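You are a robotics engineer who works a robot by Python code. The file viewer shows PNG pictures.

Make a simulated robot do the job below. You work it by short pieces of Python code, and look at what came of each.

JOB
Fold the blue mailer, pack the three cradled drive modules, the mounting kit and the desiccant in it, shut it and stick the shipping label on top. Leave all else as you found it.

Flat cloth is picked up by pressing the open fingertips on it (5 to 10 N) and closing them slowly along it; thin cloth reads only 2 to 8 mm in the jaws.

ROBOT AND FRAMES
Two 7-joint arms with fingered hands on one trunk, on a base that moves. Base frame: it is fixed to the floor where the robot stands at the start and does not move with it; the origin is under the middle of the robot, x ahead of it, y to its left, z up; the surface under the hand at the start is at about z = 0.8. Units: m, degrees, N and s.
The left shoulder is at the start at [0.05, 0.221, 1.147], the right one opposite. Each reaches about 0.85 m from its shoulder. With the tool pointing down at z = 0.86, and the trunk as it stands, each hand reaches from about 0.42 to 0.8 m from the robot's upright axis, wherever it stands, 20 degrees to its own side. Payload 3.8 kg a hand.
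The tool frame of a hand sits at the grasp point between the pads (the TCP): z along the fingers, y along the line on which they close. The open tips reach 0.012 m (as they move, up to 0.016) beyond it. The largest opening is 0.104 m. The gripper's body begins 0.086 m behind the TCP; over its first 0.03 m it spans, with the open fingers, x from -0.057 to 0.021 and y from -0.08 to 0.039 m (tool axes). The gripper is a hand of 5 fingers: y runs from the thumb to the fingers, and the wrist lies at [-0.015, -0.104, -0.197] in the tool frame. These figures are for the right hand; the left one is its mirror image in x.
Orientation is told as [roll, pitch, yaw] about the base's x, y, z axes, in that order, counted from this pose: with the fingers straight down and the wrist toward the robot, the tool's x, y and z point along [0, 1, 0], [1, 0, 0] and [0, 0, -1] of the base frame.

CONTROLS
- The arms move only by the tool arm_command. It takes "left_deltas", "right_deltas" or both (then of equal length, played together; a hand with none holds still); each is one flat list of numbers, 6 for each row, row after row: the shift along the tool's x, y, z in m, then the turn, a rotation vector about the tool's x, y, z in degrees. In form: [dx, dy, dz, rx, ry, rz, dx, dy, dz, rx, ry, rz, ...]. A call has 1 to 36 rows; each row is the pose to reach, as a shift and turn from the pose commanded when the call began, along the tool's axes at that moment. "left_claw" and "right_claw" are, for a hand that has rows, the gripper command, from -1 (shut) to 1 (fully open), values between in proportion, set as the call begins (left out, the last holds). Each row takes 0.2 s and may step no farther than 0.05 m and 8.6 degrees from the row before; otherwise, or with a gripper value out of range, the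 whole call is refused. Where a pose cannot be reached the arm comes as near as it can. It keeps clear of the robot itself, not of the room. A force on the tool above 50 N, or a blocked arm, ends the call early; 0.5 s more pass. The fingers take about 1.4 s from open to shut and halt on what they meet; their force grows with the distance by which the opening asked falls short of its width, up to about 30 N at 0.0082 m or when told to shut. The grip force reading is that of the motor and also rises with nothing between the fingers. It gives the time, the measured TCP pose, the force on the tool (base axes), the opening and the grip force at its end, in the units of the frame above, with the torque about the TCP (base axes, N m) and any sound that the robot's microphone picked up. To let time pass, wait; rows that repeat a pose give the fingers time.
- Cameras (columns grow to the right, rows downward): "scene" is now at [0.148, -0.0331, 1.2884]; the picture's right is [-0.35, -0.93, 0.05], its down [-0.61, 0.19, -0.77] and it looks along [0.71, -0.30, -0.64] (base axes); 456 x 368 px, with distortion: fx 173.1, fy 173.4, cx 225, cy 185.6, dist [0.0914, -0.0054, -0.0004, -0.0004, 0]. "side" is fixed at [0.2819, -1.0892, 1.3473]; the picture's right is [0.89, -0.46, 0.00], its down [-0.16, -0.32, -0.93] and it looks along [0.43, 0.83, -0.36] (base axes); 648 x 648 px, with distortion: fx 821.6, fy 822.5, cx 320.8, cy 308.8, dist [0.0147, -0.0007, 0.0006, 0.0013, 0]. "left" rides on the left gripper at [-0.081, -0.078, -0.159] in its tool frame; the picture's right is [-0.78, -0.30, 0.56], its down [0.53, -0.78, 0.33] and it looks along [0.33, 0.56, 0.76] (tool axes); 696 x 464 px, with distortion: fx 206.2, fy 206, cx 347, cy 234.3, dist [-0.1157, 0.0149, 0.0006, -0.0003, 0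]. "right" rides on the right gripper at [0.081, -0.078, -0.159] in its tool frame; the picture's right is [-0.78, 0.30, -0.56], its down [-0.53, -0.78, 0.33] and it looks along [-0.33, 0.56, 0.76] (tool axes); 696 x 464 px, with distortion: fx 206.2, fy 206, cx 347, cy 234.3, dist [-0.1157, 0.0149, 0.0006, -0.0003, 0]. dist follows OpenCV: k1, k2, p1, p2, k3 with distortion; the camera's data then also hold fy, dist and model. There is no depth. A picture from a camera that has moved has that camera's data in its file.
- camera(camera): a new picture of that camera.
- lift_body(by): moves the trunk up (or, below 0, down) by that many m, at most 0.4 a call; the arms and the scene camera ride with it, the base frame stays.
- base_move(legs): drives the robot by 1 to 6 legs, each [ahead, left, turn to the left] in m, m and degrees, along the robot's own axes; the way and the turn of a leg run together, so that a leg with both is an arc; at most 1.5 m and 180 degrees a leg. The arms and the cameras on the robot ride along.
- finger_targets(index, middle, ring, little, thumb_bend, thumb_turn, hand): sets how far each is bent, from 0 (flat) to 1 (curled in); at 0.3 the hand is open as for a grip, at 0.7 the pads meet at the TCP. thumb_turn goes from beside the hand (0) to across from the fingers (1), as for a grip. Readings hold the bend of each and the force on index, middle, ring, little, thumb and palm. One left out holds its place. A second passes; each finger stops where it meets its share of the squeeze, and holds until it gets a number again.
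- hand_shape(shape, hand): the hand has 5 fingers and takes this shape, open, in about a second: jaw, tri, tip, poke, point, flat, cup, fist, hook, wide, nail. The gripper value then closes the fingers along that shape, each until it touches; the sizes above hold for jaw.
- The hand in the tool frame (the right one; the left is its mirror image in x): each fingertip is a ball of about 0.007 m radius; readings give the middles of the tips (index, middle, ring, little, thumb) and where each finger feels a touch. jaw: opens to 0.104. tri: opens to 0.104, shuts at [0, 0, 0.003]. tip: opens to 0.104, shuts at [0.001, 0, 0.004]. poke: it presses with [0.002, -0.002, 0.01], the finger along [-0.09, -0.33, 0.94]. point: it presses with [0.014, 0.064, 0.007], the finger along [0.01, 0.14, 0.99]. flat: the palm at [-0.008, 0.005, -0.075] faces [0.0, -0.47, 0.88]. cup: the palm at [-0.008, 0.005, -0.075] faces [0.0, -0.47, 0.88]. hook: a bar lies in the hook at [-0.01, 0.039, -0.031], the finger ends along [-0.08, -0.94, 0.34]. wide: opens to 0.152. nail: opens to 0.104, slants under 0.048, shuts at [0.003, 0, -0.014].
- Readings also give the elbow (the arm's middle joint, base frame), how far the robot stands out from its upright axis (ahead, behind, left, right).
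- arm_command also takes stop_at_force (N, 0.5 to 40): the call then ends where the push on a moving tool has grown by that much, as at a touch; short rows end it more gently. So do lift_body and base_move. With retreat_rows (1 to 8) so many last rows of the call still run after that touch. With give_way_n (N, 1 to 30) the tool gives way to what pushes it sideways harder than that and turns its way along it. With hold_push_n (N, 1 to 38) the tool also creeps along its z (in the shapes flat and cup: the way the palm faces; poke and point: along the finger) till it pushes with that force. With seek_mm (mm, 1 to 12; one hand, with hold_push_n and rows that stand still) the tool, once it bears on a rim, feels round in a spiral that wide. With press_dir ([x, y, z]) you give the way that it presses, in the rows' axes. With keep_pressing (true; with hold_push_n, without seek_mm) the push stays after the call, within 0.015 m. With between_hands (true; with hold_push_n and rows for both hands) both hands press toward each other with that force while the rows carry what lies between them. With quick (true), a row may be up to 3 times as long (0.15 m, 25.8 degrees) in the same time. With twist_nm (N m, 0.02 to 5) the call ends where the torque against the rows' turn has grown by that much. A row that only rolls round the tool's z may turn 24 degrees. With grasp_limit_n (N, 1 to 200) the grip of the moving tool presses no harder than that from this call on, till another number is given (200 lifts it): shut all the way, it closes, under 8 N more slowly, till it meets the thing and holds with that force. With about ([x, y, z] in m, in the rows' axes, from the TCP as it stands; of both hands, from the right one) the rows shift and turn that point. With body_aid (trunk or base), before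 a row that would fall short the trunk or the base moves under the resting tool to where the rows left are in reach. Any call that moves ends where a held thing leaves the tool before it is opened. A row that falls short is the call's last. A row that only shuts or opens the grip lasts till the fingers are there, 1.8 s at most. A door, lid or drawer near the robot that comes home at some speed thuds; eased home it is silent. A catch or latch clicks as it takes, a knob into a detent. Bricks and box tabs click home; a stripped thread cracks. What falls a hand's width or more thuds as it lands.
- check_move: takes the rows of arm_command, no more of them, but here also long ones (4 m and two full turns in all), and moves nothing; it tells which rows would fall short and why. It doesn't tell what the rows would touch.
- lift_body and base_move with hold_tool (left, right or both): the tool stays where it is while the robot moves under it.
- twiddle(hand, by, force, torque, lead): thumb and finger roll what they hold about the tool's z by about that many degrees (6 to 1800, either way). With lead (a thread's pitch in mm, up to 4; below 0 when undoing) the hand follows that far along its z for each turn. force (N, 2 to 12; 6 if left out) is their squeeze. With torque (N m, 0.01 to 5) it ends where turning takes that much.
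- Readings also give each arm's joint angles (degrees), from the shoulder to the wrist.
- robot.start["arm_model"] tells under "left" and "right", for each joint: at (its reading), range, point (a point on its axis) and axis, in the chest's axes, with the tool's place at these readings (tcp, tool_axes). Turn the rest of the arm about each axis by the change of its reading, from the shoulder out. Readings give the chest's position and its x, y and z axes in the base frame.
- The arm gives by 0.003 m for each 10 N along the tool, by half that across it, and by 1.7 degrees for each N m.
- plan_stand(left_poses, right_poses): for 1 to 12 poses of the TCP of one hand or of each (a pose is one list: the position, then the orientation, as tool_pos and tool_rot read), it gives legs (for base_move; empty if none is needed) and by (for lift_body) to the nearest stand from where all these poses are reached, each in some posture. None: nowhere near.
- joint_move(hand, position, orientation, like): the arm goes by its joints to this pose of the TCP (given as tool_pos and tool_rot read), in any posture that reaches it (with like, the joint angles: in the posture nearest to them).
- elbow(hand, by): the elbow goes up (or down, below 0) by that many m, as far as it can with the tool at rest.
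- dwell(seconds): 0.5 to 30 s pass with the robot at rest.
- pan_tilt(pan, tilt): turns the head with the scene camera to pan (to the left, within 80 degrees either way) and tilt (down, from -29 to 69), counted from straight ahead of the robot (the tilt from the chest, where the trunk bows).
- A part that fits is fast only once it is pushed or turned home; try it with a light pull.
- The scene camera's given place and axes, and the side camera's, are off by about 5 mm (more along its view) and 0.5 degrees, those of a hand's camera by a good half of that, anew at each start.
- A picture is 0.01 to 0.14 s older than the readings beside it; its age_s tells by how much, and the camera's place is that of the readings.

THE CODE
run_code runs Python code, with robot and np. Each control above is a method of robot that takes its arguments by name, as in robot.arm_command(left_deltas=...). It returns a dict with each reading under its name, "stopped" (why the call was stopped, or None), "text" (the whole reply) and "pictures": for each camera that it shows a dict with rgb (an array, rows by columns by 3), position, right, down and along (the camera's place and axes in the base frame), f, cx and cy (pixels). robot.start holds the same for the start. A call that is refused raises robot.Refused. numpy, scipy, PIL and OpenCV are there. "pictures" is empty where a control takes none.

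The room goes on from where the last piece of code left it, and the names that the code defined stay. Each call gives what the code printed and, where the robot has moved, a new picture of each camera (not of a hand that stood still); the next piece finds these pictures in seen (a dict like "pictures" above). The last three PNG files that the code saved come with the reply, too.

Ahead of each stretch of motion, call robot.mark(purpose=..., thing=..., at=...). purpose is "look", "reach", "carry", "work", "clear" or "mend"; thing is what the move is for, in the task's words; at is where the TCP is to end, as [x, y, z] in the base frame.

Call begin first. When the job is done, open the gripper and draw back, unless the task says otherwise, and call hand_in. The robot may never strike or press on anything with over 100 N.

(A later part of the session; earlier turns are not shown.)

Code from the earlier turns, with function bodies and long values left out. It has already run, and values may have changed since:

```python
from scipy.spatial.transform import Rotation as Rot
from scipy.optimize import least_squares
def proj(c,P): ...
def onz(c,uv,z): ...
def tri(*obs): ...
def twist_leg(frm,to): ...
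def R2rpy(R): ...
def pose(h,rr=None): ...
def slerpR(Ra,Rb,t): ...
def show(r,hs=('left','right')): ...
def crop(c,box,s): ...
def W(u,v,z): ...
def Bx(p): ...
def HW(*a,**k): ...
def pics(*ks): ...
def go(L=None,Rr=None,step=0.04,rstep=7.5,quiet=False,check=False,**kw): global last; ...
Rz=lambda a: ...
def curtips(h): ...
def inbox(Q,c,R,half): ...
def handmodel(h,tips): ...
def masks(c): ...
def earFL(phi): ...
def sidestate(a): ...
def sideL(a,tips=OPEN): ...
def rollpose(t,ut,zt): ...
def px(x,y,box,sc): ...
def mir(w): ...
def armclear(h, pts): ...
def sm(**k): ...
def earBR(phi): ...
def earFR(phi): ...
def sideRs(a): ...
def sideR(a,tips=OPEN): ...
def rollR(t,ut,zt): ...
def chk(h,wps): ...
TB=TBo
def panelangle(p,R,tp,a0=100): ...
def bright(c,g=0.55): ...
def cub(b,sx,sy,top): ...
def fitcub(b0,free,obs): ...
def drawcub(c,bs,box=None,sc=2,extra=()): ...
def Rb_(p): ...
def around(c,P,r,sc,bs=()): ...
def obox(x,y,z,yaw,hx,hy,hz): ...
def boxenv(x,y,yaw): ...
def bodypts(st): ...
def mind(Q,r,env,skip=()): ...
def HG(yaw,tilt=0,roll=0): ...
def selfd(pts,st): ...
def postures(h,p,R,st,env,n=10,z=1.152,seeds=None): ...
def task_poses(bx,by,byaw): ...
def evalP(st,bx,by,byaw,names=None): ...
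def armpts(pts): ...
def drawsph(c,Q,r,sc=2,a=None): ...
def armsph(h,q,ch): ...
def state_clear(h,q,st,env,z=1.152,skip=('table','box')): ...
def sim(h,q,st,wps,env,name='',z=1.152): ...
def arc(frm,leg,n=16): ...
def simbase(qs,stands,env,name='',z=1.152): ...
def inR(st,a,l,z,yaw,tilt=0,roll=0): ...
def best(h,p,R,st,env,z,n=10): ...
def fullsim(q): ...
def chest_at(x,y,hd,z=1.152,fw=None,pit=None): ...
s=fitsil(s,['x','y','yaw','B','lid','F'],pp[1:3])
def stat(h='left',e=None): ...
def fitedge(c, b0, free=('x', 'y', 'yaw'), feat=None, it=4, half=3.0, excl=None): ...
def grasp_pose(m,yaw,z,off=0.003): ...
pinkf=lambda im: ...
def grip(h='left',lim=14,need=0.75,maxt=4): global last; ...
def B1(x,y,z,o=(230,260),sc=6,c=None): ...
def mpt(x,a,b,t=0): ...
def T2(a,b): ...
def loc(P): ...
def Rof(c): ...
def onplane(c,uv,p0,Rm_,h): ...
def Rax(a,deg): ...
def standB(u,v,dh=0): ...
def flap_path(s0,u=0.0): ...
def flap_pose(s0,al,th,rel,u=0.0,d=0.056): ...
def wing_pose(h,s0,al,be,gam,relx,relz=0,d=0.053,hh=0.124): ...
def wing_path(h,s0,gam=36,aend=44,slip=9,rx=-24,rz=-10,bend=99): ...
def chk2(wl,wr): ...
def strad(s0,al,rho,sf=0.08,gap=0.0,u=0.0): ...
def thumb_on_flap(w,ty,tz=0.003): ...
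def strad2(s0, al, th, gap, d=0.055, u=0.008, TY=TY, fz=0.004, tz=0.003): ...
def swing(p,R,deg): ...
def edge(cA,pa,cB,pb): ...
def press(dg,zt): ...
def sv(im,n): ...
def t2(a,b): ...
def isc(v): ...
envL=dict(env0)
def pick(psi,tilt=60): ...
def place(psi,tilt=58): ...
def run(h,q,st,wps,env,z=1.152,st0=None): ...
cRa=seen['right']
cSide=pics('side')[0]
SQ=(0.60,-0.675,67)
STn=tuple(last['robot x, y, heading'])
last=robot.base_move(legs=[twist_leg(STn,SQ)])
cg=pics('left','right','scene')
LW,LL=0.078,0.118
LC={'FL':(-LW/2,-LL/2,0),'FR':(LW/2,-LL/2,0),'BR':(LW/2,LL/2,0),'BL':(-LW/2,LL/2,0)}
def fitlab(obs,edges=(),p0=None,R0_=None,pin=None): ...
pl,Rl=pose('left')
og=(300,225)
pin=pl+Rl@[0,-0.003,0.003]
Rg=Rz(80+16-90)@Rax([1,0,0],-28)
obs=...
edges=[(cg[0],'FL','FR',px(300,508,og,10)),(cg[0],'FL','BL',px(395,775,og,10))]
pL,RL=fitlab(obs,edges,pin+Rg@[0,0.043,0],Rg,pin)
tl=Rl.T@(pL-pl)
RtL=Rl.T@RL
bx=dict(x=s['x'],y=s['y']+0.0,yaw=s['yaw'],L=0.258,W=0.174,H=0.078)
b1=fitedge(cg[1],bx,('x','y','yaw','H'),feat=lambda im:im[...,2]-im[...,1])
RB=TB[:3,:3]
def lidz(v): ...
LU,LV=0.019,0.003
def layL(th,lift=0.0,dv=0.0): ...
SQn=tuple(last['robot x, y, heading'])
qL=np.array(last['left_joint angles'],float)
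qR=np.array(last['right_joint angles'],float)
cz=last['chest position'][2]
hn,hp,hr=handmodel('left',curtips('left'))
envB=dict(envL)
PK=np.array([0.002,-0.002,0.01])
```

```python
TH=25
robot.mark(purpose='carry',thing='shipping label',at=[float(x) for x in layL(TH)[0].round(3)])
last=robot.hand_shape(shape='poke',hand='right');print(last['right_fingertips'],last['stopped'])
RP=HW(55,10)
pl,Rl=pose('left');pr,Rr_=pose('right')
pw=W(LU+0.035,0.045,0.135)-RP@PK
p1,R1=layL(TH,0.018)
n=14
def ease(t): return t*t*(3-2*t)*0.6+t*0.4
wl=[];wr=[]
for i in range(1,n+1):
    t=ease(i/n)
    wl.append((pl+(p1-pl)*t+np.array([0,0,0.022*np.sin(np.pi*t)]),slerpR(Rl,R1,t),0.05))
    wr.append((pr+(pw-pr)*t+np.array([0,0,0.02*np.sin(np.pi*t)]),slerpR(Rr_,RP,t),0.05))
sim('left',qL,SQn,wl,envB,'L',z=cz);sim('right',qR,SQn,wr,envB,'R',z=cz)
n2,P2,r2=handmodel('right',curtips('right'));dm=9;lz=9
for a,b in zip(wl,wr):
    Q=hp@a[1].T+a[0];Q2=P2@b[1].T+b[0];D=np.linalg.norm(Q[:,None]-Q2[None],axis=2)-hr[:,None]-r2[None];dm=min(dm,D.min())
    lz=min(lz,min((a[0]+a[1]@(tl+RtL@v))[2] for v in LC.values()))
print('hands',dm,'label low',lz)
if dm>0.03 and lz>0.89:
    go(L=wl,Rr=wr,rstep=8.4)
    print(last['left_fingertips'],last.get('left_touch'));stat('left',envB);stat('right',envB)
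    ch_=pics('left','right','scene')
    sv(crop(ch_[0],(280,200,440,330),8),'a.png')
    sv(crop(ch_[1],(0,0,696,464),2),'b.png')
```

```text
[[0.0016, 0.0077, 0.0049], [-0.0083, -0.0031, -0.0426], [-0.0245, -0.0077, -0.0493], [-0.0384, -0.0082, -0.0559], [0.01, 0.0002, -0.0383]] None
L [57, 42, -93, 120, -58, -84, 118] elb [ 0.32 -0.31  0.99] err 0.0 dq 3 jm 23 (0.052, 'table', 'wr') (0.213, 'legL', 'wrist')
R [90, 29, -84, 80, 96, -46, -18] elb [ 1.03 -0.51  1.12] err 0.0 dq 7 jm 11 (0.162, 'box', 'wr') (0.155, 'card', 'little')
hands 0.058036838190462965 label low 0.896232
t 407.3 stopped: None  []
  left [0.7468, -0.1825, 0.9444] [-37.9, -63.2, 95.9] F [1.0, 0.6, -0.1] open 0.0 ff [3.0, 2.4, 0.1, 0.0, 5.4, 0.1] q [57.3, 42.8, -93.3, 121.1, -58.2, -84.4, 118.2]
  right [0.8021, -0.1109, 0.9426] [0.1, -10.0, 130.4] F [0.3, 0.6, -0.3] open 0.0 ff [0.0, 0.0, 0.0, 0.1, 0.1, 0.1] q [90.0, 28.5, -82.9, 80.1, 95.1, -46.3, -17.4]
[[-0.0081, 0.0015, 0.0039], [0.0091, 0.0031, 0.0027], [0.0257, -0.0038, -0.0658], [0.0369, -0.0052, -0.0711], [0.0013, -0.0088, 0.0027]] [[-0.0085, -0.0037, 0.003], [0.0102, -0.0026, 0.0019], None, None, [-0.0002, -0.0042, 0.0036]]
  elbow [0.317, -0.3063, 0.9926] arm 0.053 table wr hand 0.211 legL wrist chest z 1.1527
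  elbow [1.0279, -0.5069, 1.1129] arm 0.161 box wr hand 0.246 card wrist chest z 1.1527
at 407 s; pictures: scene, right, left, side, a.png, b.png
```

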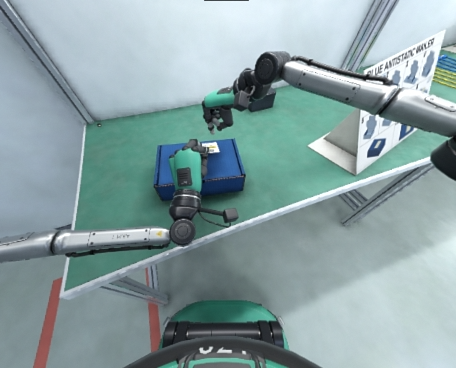

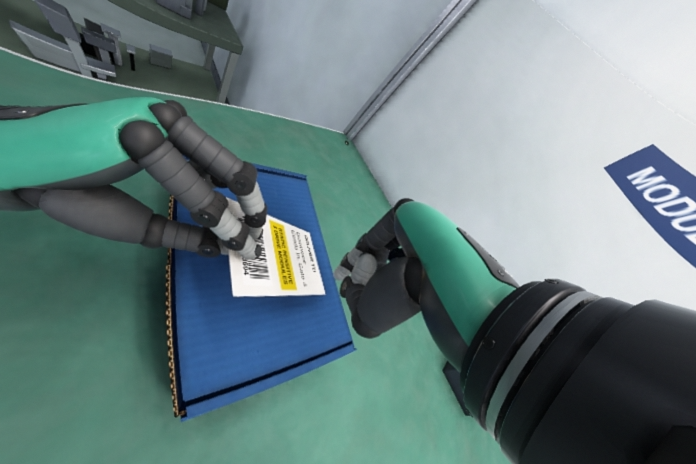

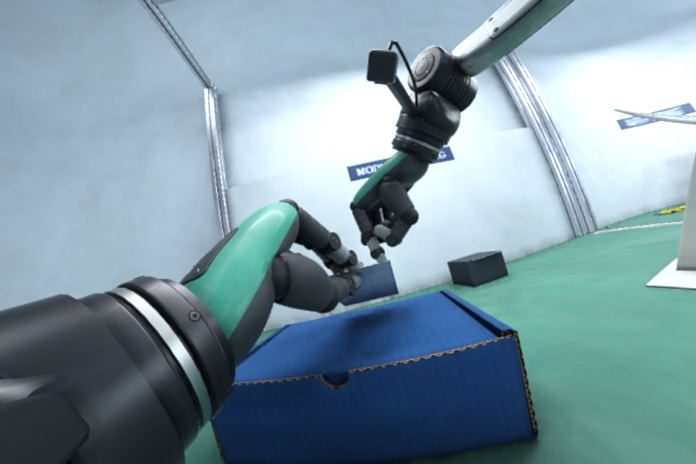

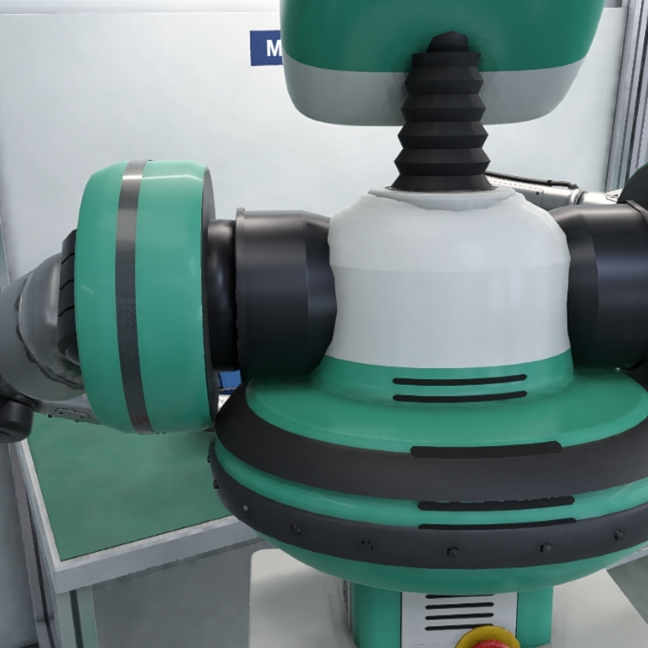

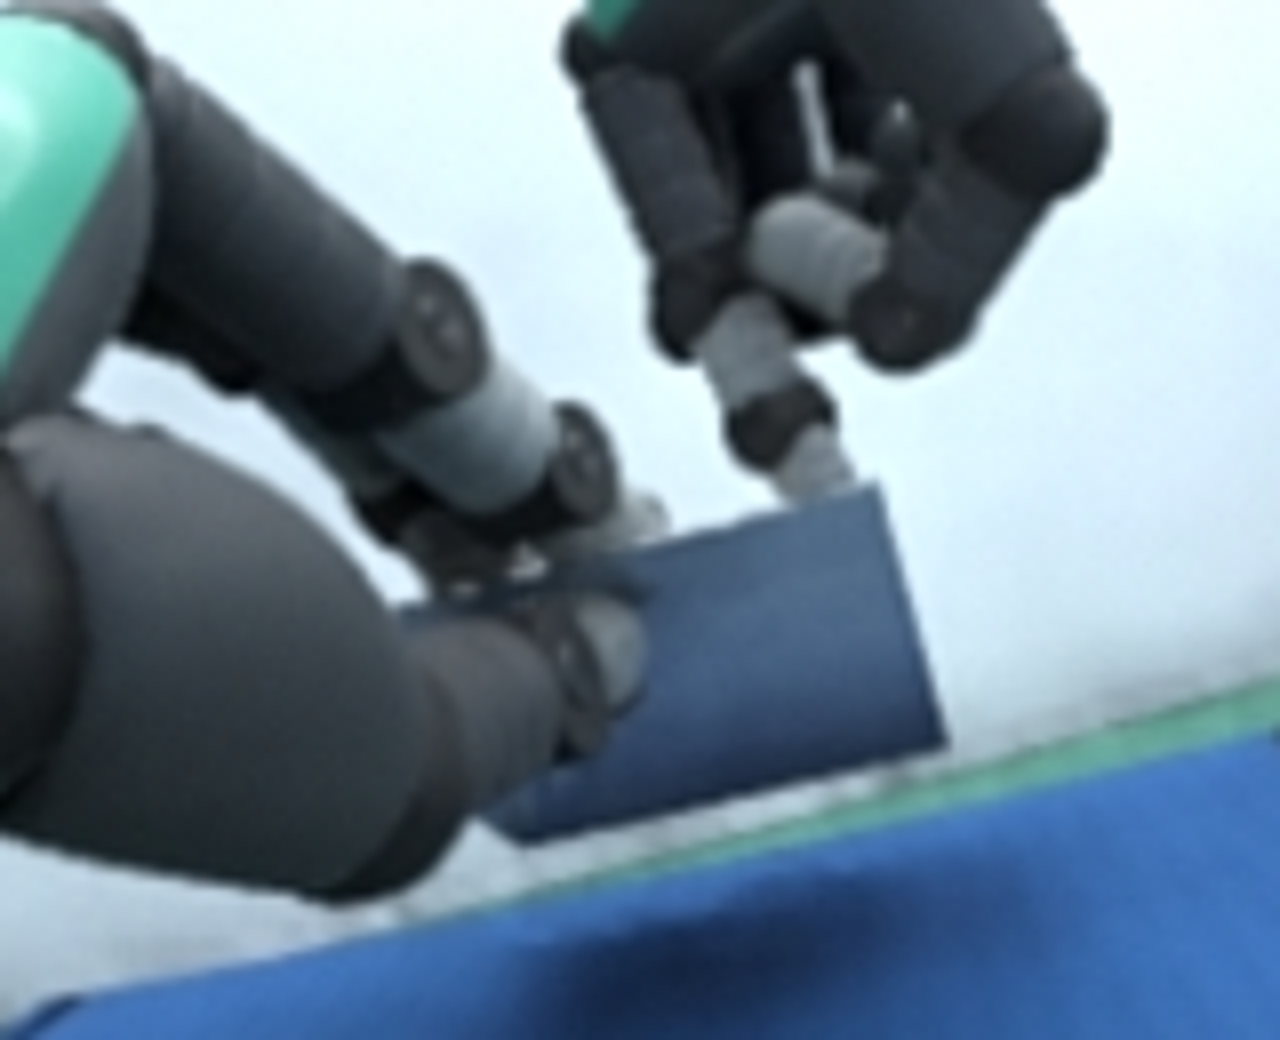

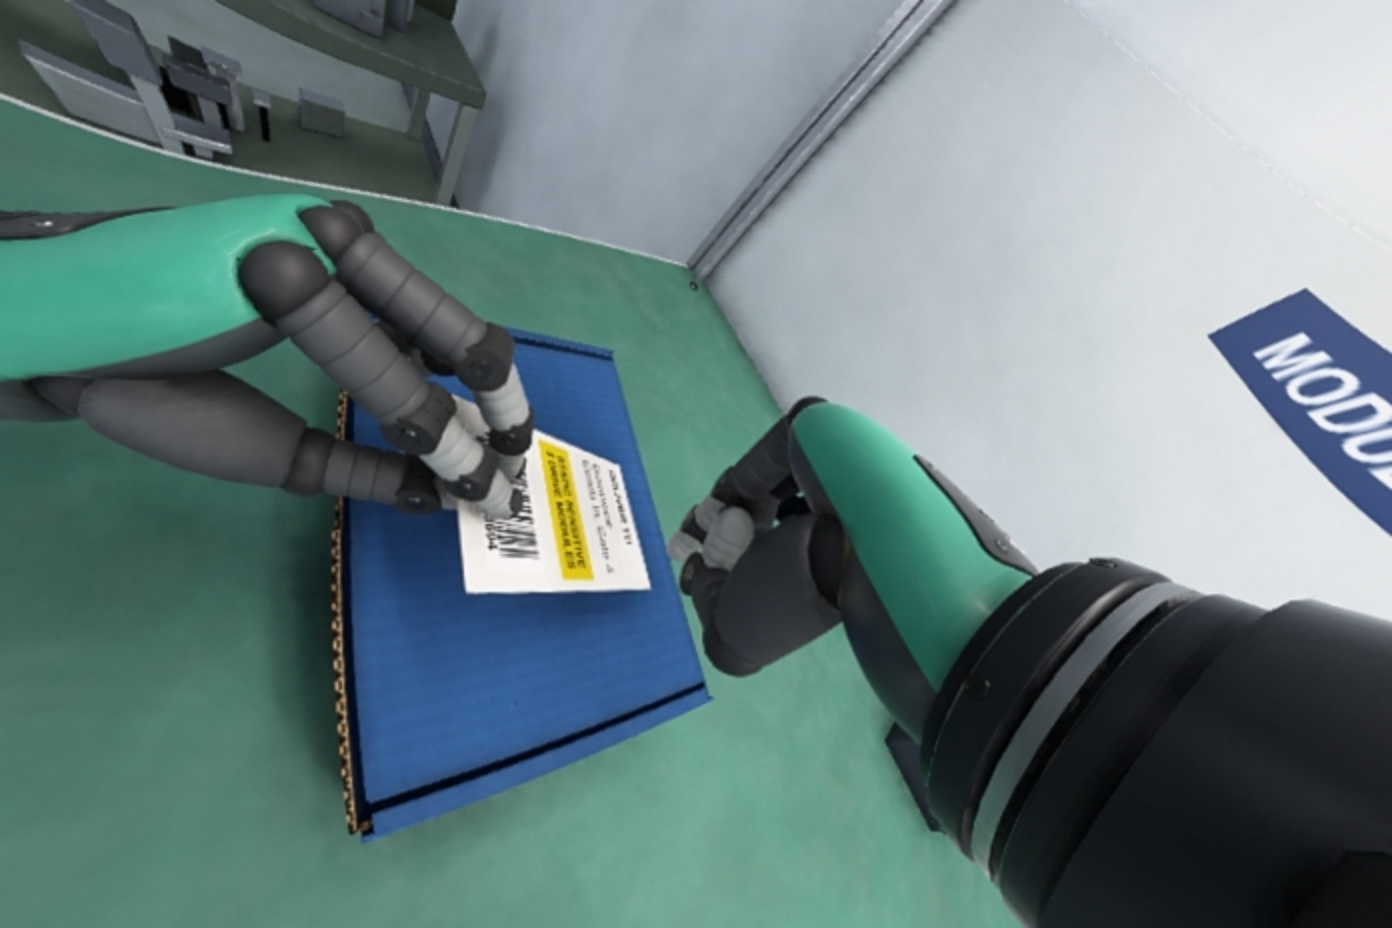

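```python
oa=(280,200);ob=(0,0)
pl,Rl=pose('left')
obs=[(ch_[0],'FR',px(877,484,oa,8)),(ch_[0],'BR',px(947,745,oa,8)),(ch_[0],'BL',px(522,847,oa,8)),
     (ch_[1],'FR',px(465,592,ob,2)),(ch_[1],'BR',px(651,589,ob,2)),(ch_[1],'BL',px(620,465,ob,2))]
pL,RL=fitlab(obs,[(ch_[0],'FL','FR',px(400,603,oa,8))],pl+Rl@tl,Rl@RtL,pl+Rl@[0,-0.003,0.003])
for k,v in LC.items(): print(k,Bx(pL+RL@v).round(4))
print((RB.T@RL).round(3))
for k,i,j in (('FR',0,3),('BR',1,4),('BL',2,5)):
    r=tri((obs[i][0],obs[i][2]),(obs[j][0],obs[j][2]));print(k,Bx(r[0]).round(4),r[1])
# box corners in the same two pictures
sv(crop(ch_[0],(410,270,560,370),8),'a.png')
sv(crop(ch_[1],(150,290,380,440),6),'b.png')
```

```text
res [ 2.9 -1.   2.   1.2 -0.5  1.3 -0.8 -2.1  1.1 -1.   1.2 -0.8 -0.1  0.4]
FL [-0.0176 -0.0511  0.1477]
FR [ 0.0604 -0.0517  0.1478]
BR [0.0613 0.0547 0.0968]
BL [-0.0167  0.0553  0.0966]
[[ 1.     0.008  0.001]
 [-0.007  0.902  0.433]
 [ 0.002 -0.433  0.902]]
FR [ 0.0597 -0.0511  0.1471] [array([ 2.3, -0.1]), array([-0.1, -3.1])]
BR [0.0608 0.0515 0.0992] [array([ 1.4, -0. ]), array([-0.2, -1.6])]
BL [-0.0144  0.0517  0.0988] [array([0.2, 0. ]), array([-0. , -0.2])]
at 407 s; pictures: a.png, b.png
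```

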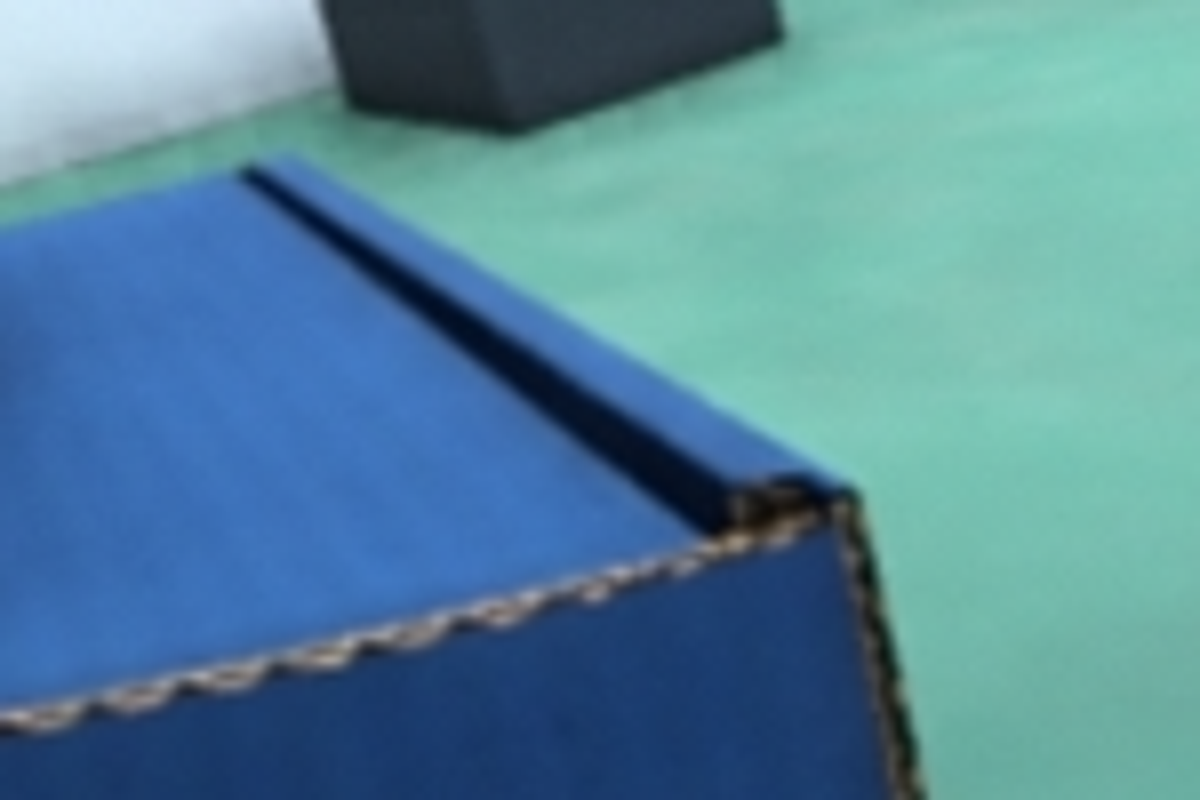

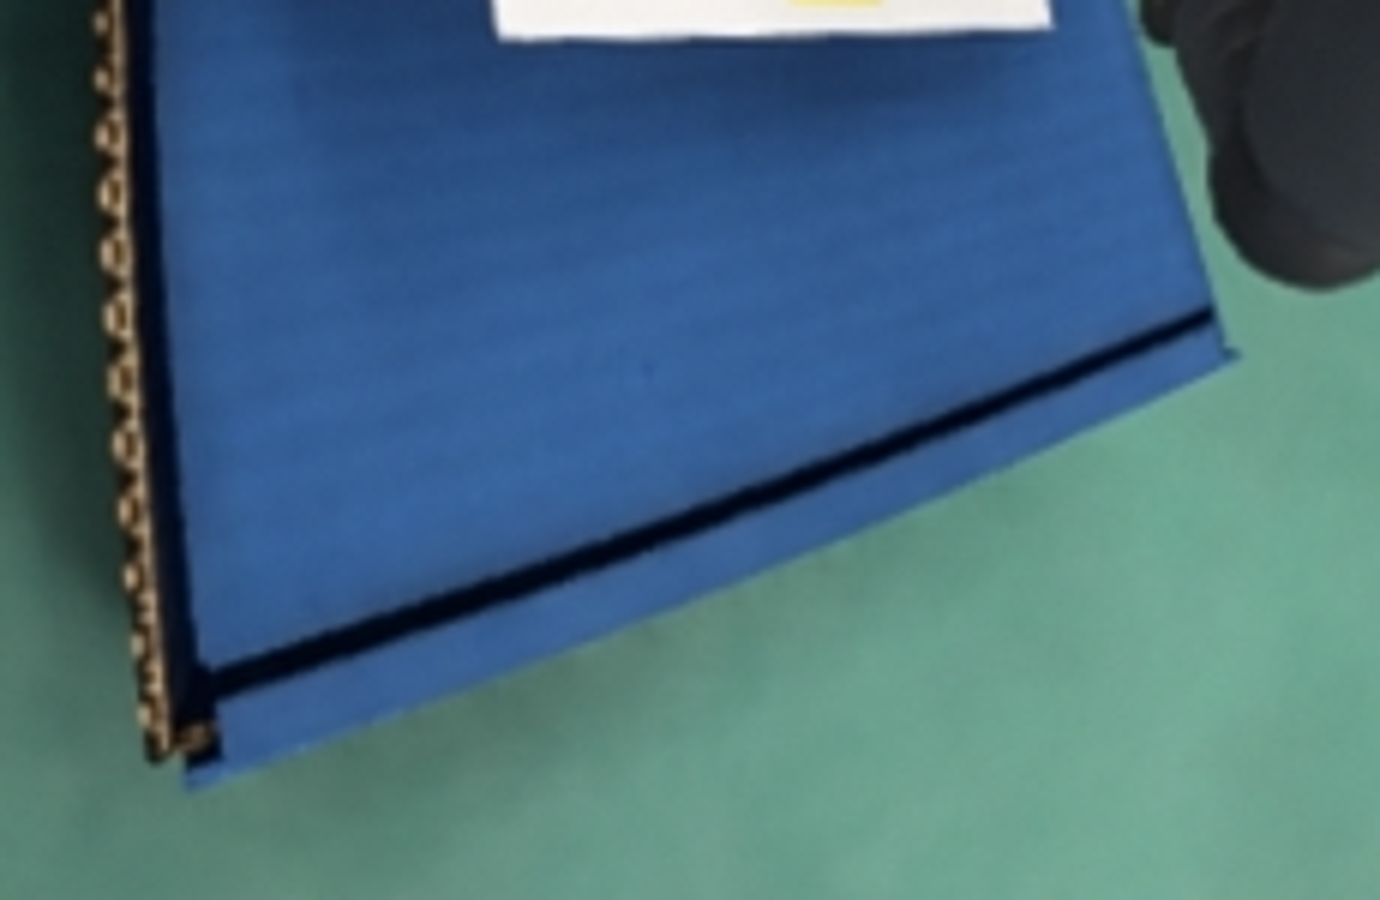

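```python
for k,a,b in (('lid BR',(238,176),(1208,303)),('wall BR',(292,152),(1242,355)),('wall FR',(858,488),(185,792)),('wall FR in',(728,490),(215,700))):
    r=tri((ch_[0],px(*a,(410,270),8)),(ch_[1],px(*b,(150,290),6)));print(k,Bx(r[0]).round(4),r[1])
print('wall BL',Bx(onz(ch_[1],px(612,350,(0,0),2),0.8785)).round(4))
pr,Rr_=pose('right');print('right tip',Bx(pr+Rr_@np.array(last['right_fingertips'][0])).round(4),last['right_fingertips'][0])
tp=pr+Rr_@np.array(last['right_fingertips'][0]);print(proj(ch_[1],tp)*2)
```

```text
lid BR [0.1178 0.0829 0.0807] [array([ 0.4, -0.1]), array([-0.1, -0.5])]
wall BR [0.1291 0.0868 0.0816] [array([ 0.4, -0.1]), array([-0.1, -0.5])]
wall FR [ 0.1304 -0.0836  0.081 ] [array([ 3.5, -1. ]), array([ 1.1, -3.9])]
wall FR in [ 0.1214 -0.0796  0.082 ] [array([ 3.7, -1. ]), array([ 0.9, -3.9])]
wall BL [-0.1325  0.0844  0.0785]
right tip [0.0528 0.045  0.1392] [0.0019, -0.0008, 0.0033]
[[678.4789 547.3222]]
at 407 s; pictures: none, as the robot has not moved
```

```python
pl,Rl=pose('left');pr,Rr_=pose('right')
TIPR=np.array(last['right_fingertips'][0])
pe=pl+RB@[-0.003,0.006,-0.021]
pw=W(0.020,0.0465,0.0965)-RP@TIPR
n=6;wl=[];wr=[]
for i in range(1,n+1):
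    t=[0.2,0.5,0.76,0.92,1,1][i-1];wl.append((pl+(pe-pl)*t,Rl))
    t=[0.12,0.35,0.6,0.8,0.93,1][i-1];t2_=min(1,t*1.2);q=pr+(pw-pr)*t2_;q[2]=pr[2]+(pw[2]-pr[2])*t;wr.append((q,RP))
go(L=wl,Rr=wr)
print(last['left_fingertips'],last.get('left_touch'),last['left_ft_torque'])
ci=pics('left','right')
sv(crop(ci[0],(280,200,440,330),8),'a.png')
sv(crop(ci[1],(180,150,420,350),5),'b.png')
```

```text
t 408.9 stopped: None  []
  left [0.7471, -0.1748, 0.9239] [-37.9, -63.2, 95.9] F [-0.2, -0.4, -0.1] open 0.0 ff [2.8, 3.0, 0.1, 0.1, 5.6, 0.0] q [56.0, 42.3, -93.7, 117.4, -59.9, -83.4, 121.3]
  right [0.7711, -0.1008, 0.9018] [0.1, -10.0, 130.4] F [-0.2, 0.2, -0.1] open 0.0 ff [0.1, 0.1, 0.1, 0.0, 0.0, 0.0] q [87.4, 23.4, -86.1, 76.6, 92.2, -41.5, -16.0]
[[-0.0081, 0.0015, 0.0039], [0.0091, 0.0031, 0.0027], [0.0257, -0.0038, -0.0658], [0.0369, -0.0052, -0.0711], [-0.0001, -0.008, 0.0031]] [[-0.0078, -0.0037, 0.0042], [0.0087, -0.0018, 0.003], None, None, [0.0003, -0.0038, 0.0025]] [0.01, 0.05, 0.02]
at 409 s; pictures: scene, right, left, side, a.png, b.png
```

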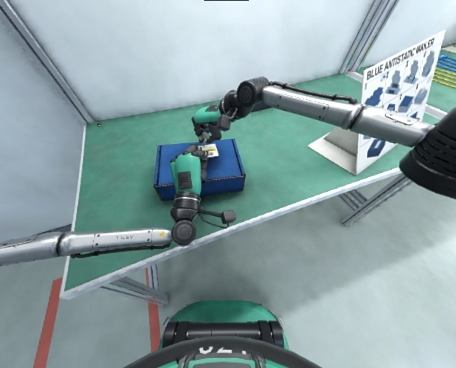

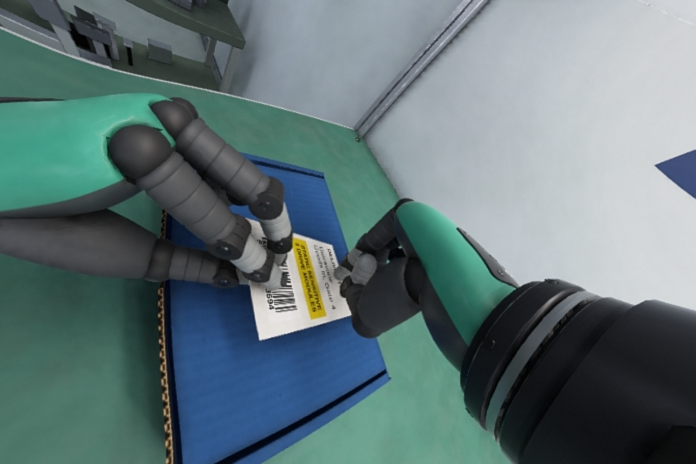

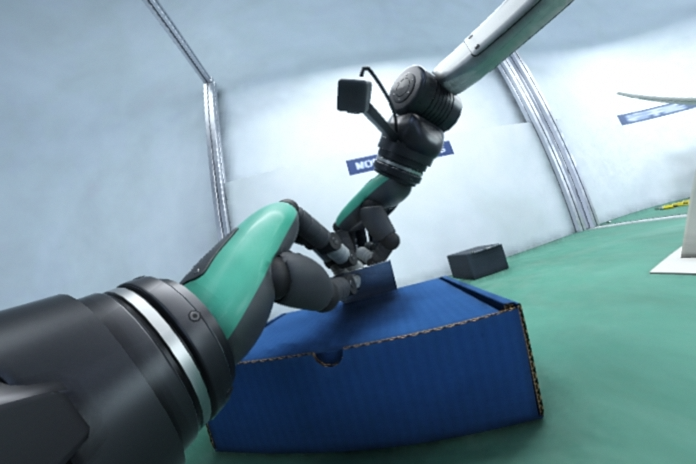

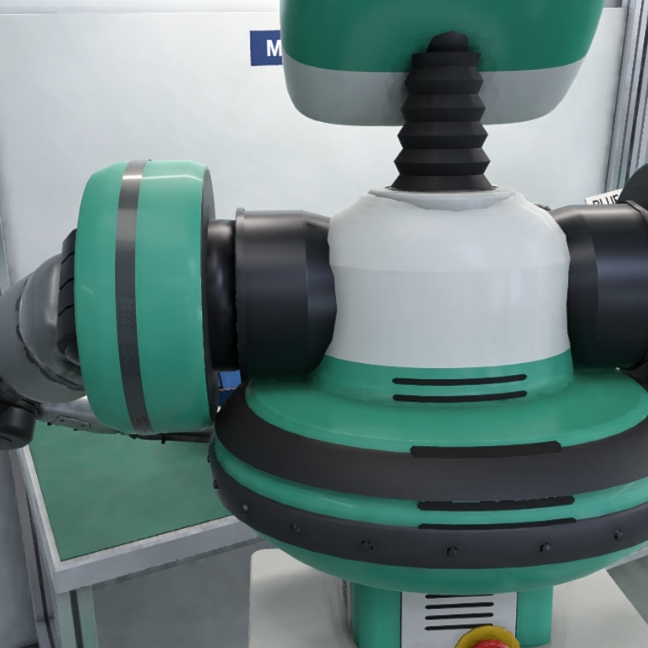

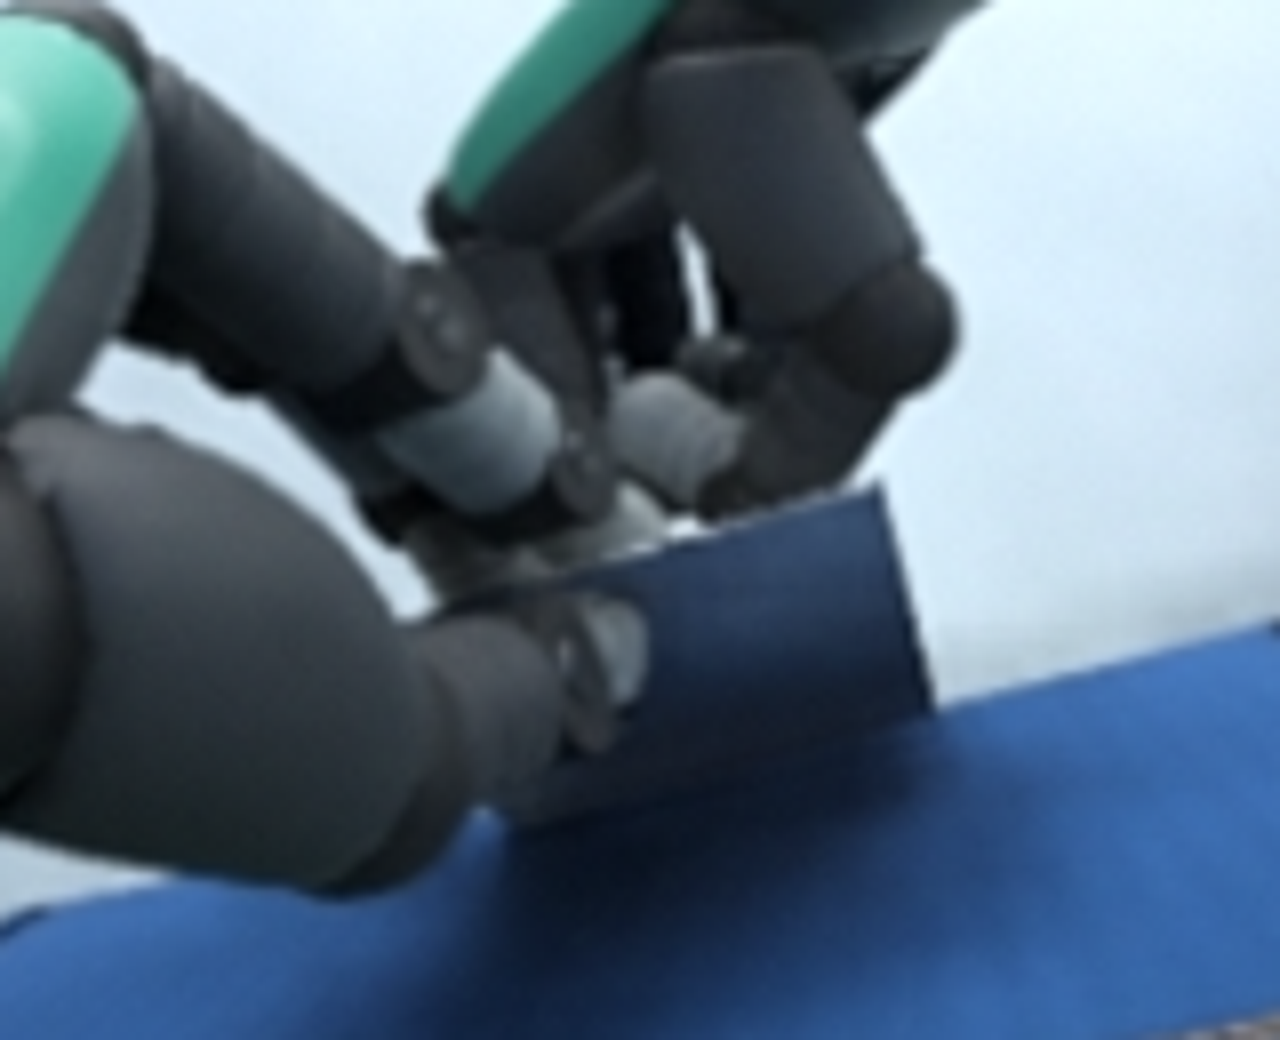

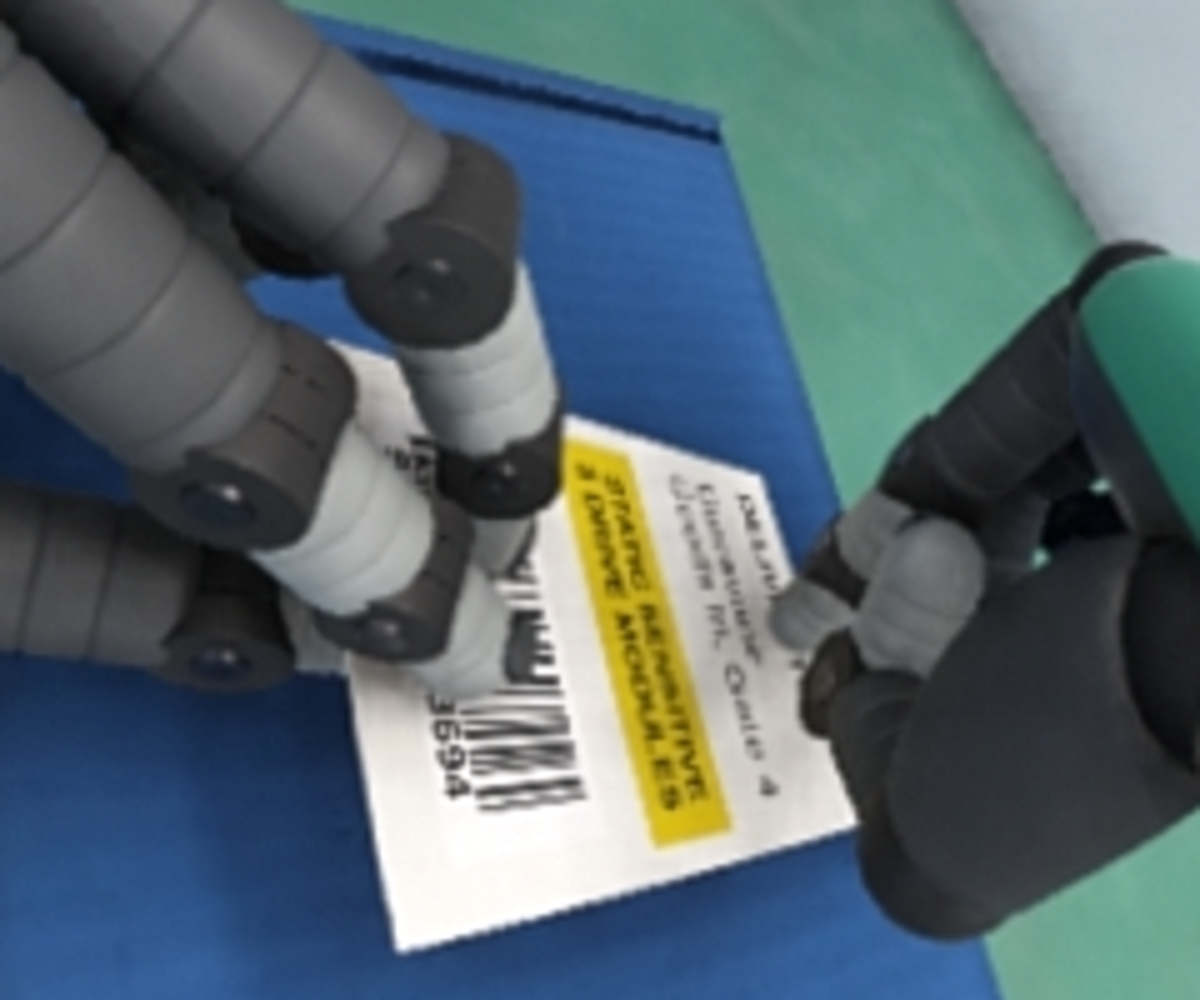

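```python
robot.mark(purpose='work',thing='shipping label',at=[float(x) for x in (W(0.020,0.0465,0.093)-RP@TIPR).round(3)])
pr,Rr_=pose('right')
last=robot.arm_command(right_deltas=[0]*18,hold_push_n=3,keep_pressing=True,press_dir=[float(x) for x in Rr_.T@[0,0,-1.0]])
show(last);print([l for l in last['text'].split('\n') if 'heard' in l or 'push' in l or 'press' in l])
pr,Rr_=pose('right');print(Bx(pr+Rr_@np.array(last['right_fingertips'][0])).round(4),last.get('right_touch'),last.get('left_touch'))
ci=pics('left','right')
sv(crop(ci[0],(280,200,440,330),8),'a.png')
sv(crop(ci[1],(180,150,420,350),5),'b.png')
```

```text
t 410.0 stopped: None  []
  left [0.7472, -0.175, 0.9239] [-37.8, -63.3, 95.9] F [-0.1, -1.0, -0.2] open 0.0 ff [2.5, 3.3, 0.0, 0.0, 5.8, 0.0] q [56.0, 42.3, -93.7, 117.4, -59.9, -83.4, 121.3]
  right [0.772, -0.1005, 0.8975] [0.1, -10.0, 130.4] F [0.6, 0.4, 0.4] open 0.0 ff [0.5, 0.0, 0.1, 0.0, 0.1, 0.1] q [87.0, 23.4, -86.1, 76.5, 92.0, -41.2, -16.1]
['right_still pressing with: 3']
[0.0196 0.0485 0.0942] [[0.0055, 0.0036, 0.0112], None, None, None, None] [[-0.0078, -0.0049, 0.0026], [0.0085, -0.0021, 0.0028], None, None, [-0.0004, -0.0037, 0.0023]]
at 410 s; pictures: scene, right, side, a.png, b.png
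```

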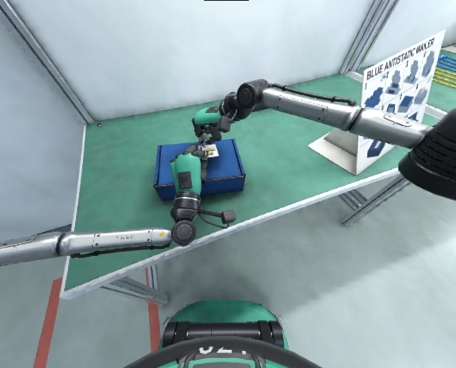

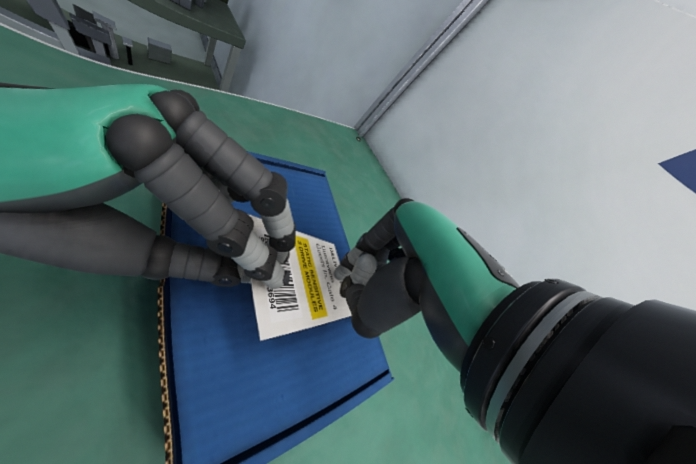

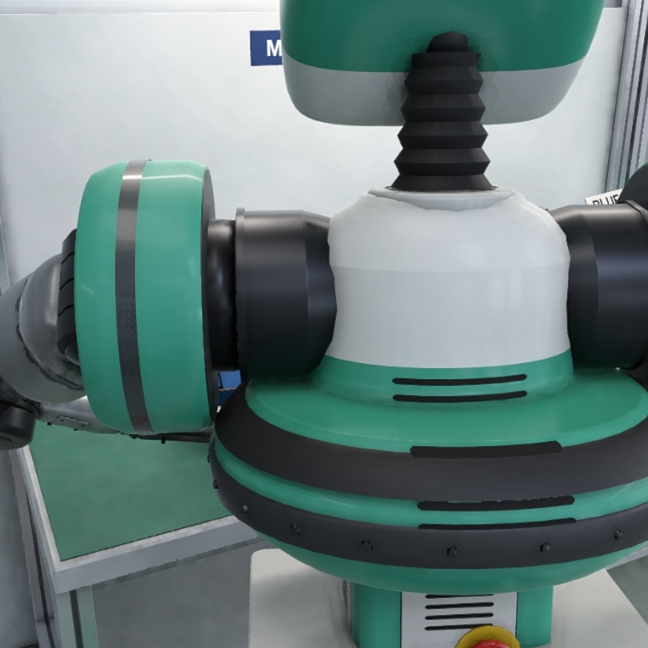

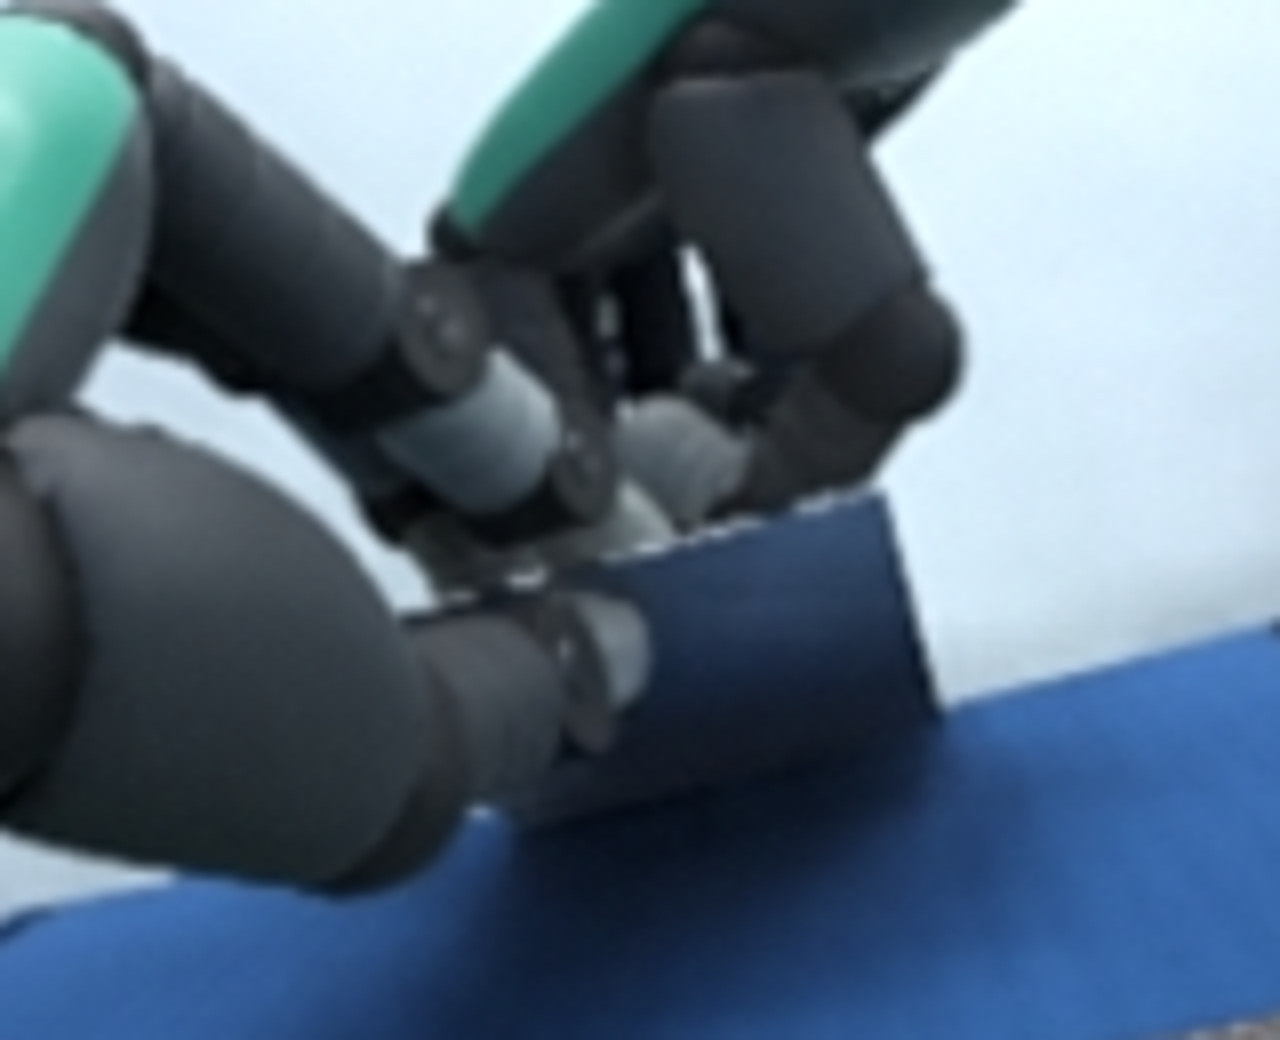

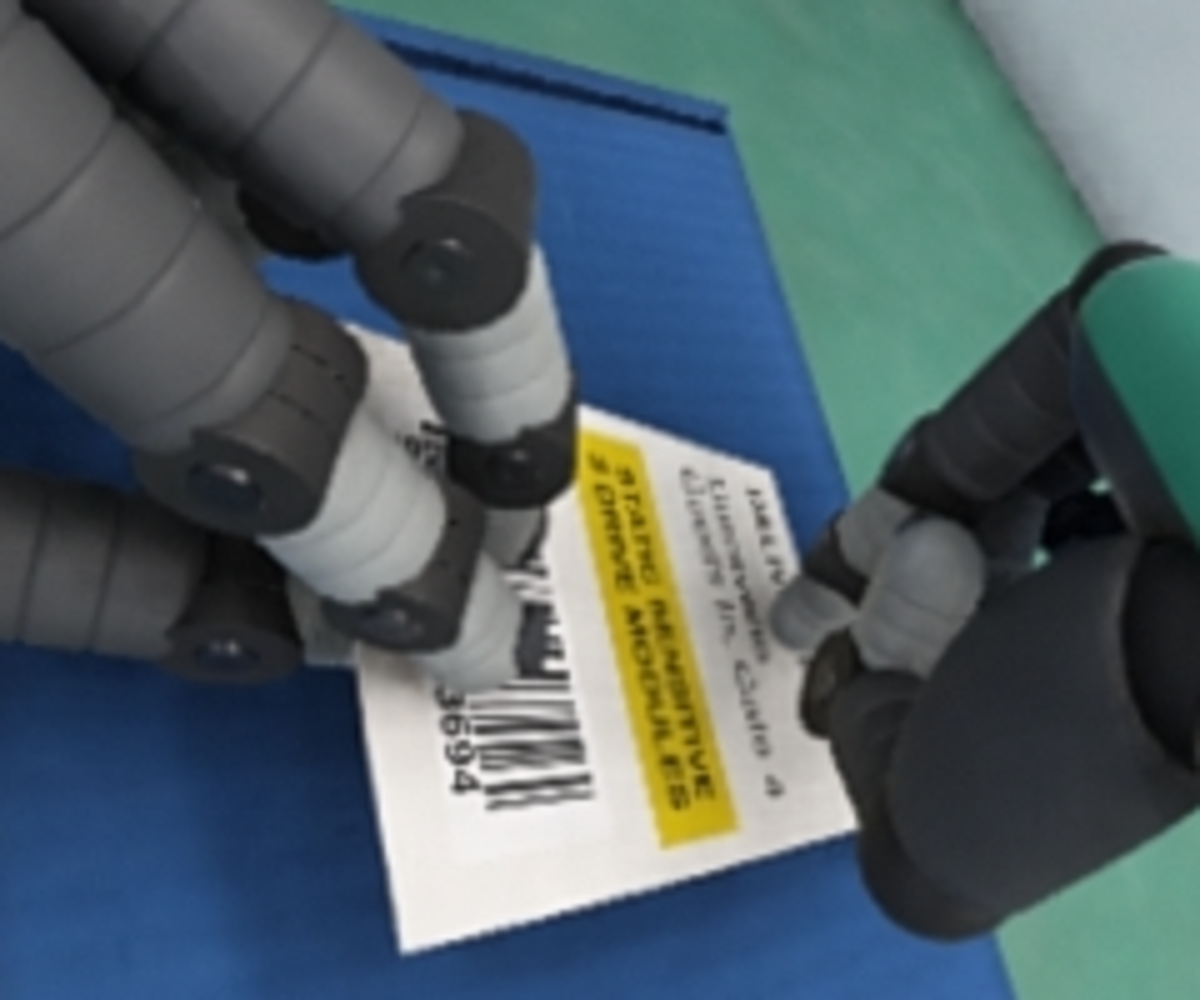

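```python
pl,Rl=pose('left');PIN=np.array([0,-0.003,0.003]);pb=Bx(pl+Rl@PIN);print('pinch',pb.round(4))
far=np.array([pb[0],0.0585,0.0815]);rad=np.linalg.norm(pb-far);a0=np.degrees(np.arcsin((pb[2]-far[2])/rad));print(rad,a0)
def lp(inc,dp,back=0.,up=0.,du=0.):
    R=RB@Rax([1,0,0],-dp)@RB.T@Rl;q=far+rad*np.array([0,-np.cos(np.radians(inc)),np.sin(np.radians(inc))])+[du,-back,up]
    return W(*q)-R@PIN,R
w1=[lp(a0+(15.5-a0)*t,9*t) for t in (0.15,0.4,0.65,0.87,1)]
w2=[lp(15.5,9),lp(15.5,10),lp(15.5,11,0.002),lp(15.5,12,0.006),lp(15.5,13,0.012),lp(15.5,14,0.02),lp(15.5,14,0.03,0.001),lp(15.5,14,0.04,0.004)]
tipsO=curtips('left').copy() if hasattr(curtips('left'),'copy') else np.array(curtips('left'));tipsO=np.array(tipsO);tipsO[4,1]=-0.015;tipsO[:2,1]=0.014
envB['box']=obox(*W(0,0.002,0.0405),s['yaw'],0.129,0.088,0.0405)
for ws,tp in ((w1,curtips('left')),(w2,tipsO)):
    hn,hp,hr=handmodel('left',tp)
    for p,R in ws:
        Q=hp@R.T+p;d=inbox(Q,*envB['box'])-hr;i=d.argmin();print(hn[i],round(d[i],4),end='; ')
    print()
qL=np.array(last['left_joint angles'],float)
sim('left',qL,SQn,w1+w2,envB,'L',z=cz)
```

```text
pinch [ 0.0182 -0.0279  0.1202]
0.09462304662638311 24.11148861686095
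thumbB 0.02; thumbB 0.0188; thumbB 0.0176; thumb 0.0154; thumb 0.0137; 
thumb 0.008; thumb 0.0081; thumb 0.0082; thumb 0.0083; thumb 0.0085; thumb 0.0086; thumb 0.0096; thumb 0.0126; 
L [54, 44, -92, 129, -46, -86, 114] elb [ 0.31 -0.32  0.99] err 0.0 dq 3 jm 15 (0.034, 'table', 'wr') (0.203, 'legL', 'wrist')
at 410 s; pictures: none, as the robot has not moved
```

```python
robot.mark(purpose='carry',thing='shipping label',at=[float(x) for x in w1[-1][0].round(3)])
go(L=w1);show(last,['right']);print([l for l in last['text'].split('\n') if 'heard' in l or 'push' in l or 'press' in l])
pr,Rr_=pose('right');print(Bx(pr+Rr_@np.array(last['right_fingertips'][0])).round(4),last.get('right_touch'),last.get('left_touch'))
ci=pics('left','right')
sv(crop(ci[0],(280,200,440,330),8),'a.png')
sv(crop(ci[1],(180,150,420,350),5),'b.png')
```

```text
t 411.5 stopped: None  []
  left [0.7452, -0.1806, 0.9122] [-32.0, -55.3, 90.8] F [1.5, -0.6, 0.4] open 0.0 ff [1.9, 4.9, 0.1, 0.0, 6.3, 0.0] q [55.4, 43.5, -91.4, 121.1, -50.6, -81.5, 118.1]
t 411.5 stopped: None  []
  right [0.7704, -0.101, 0.8945] [0.1, -10.1, 130.4] F [-0.3, 0.5, 1.6] open 0.0 ff [0.9, 0.0, 0.1, 0.1, 0.0, 0.0] q [86.7, 23.3, -86.2, 76.4, 91.9, -40.9, -16.3]
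['right_still pressing with: 3']
[0.0185 0.0457 0.0915] [[0.0051, 0.0031, 0.0109], None, None, None, None] [[-0.007, -0.005, 0.0041], [0.0099, 0.0007, 0.0056], None, None, [-0.0006, -0.0054, 0.0028]]
at 411 s; pictures: scene, right, left, side, a.png, b.png
```

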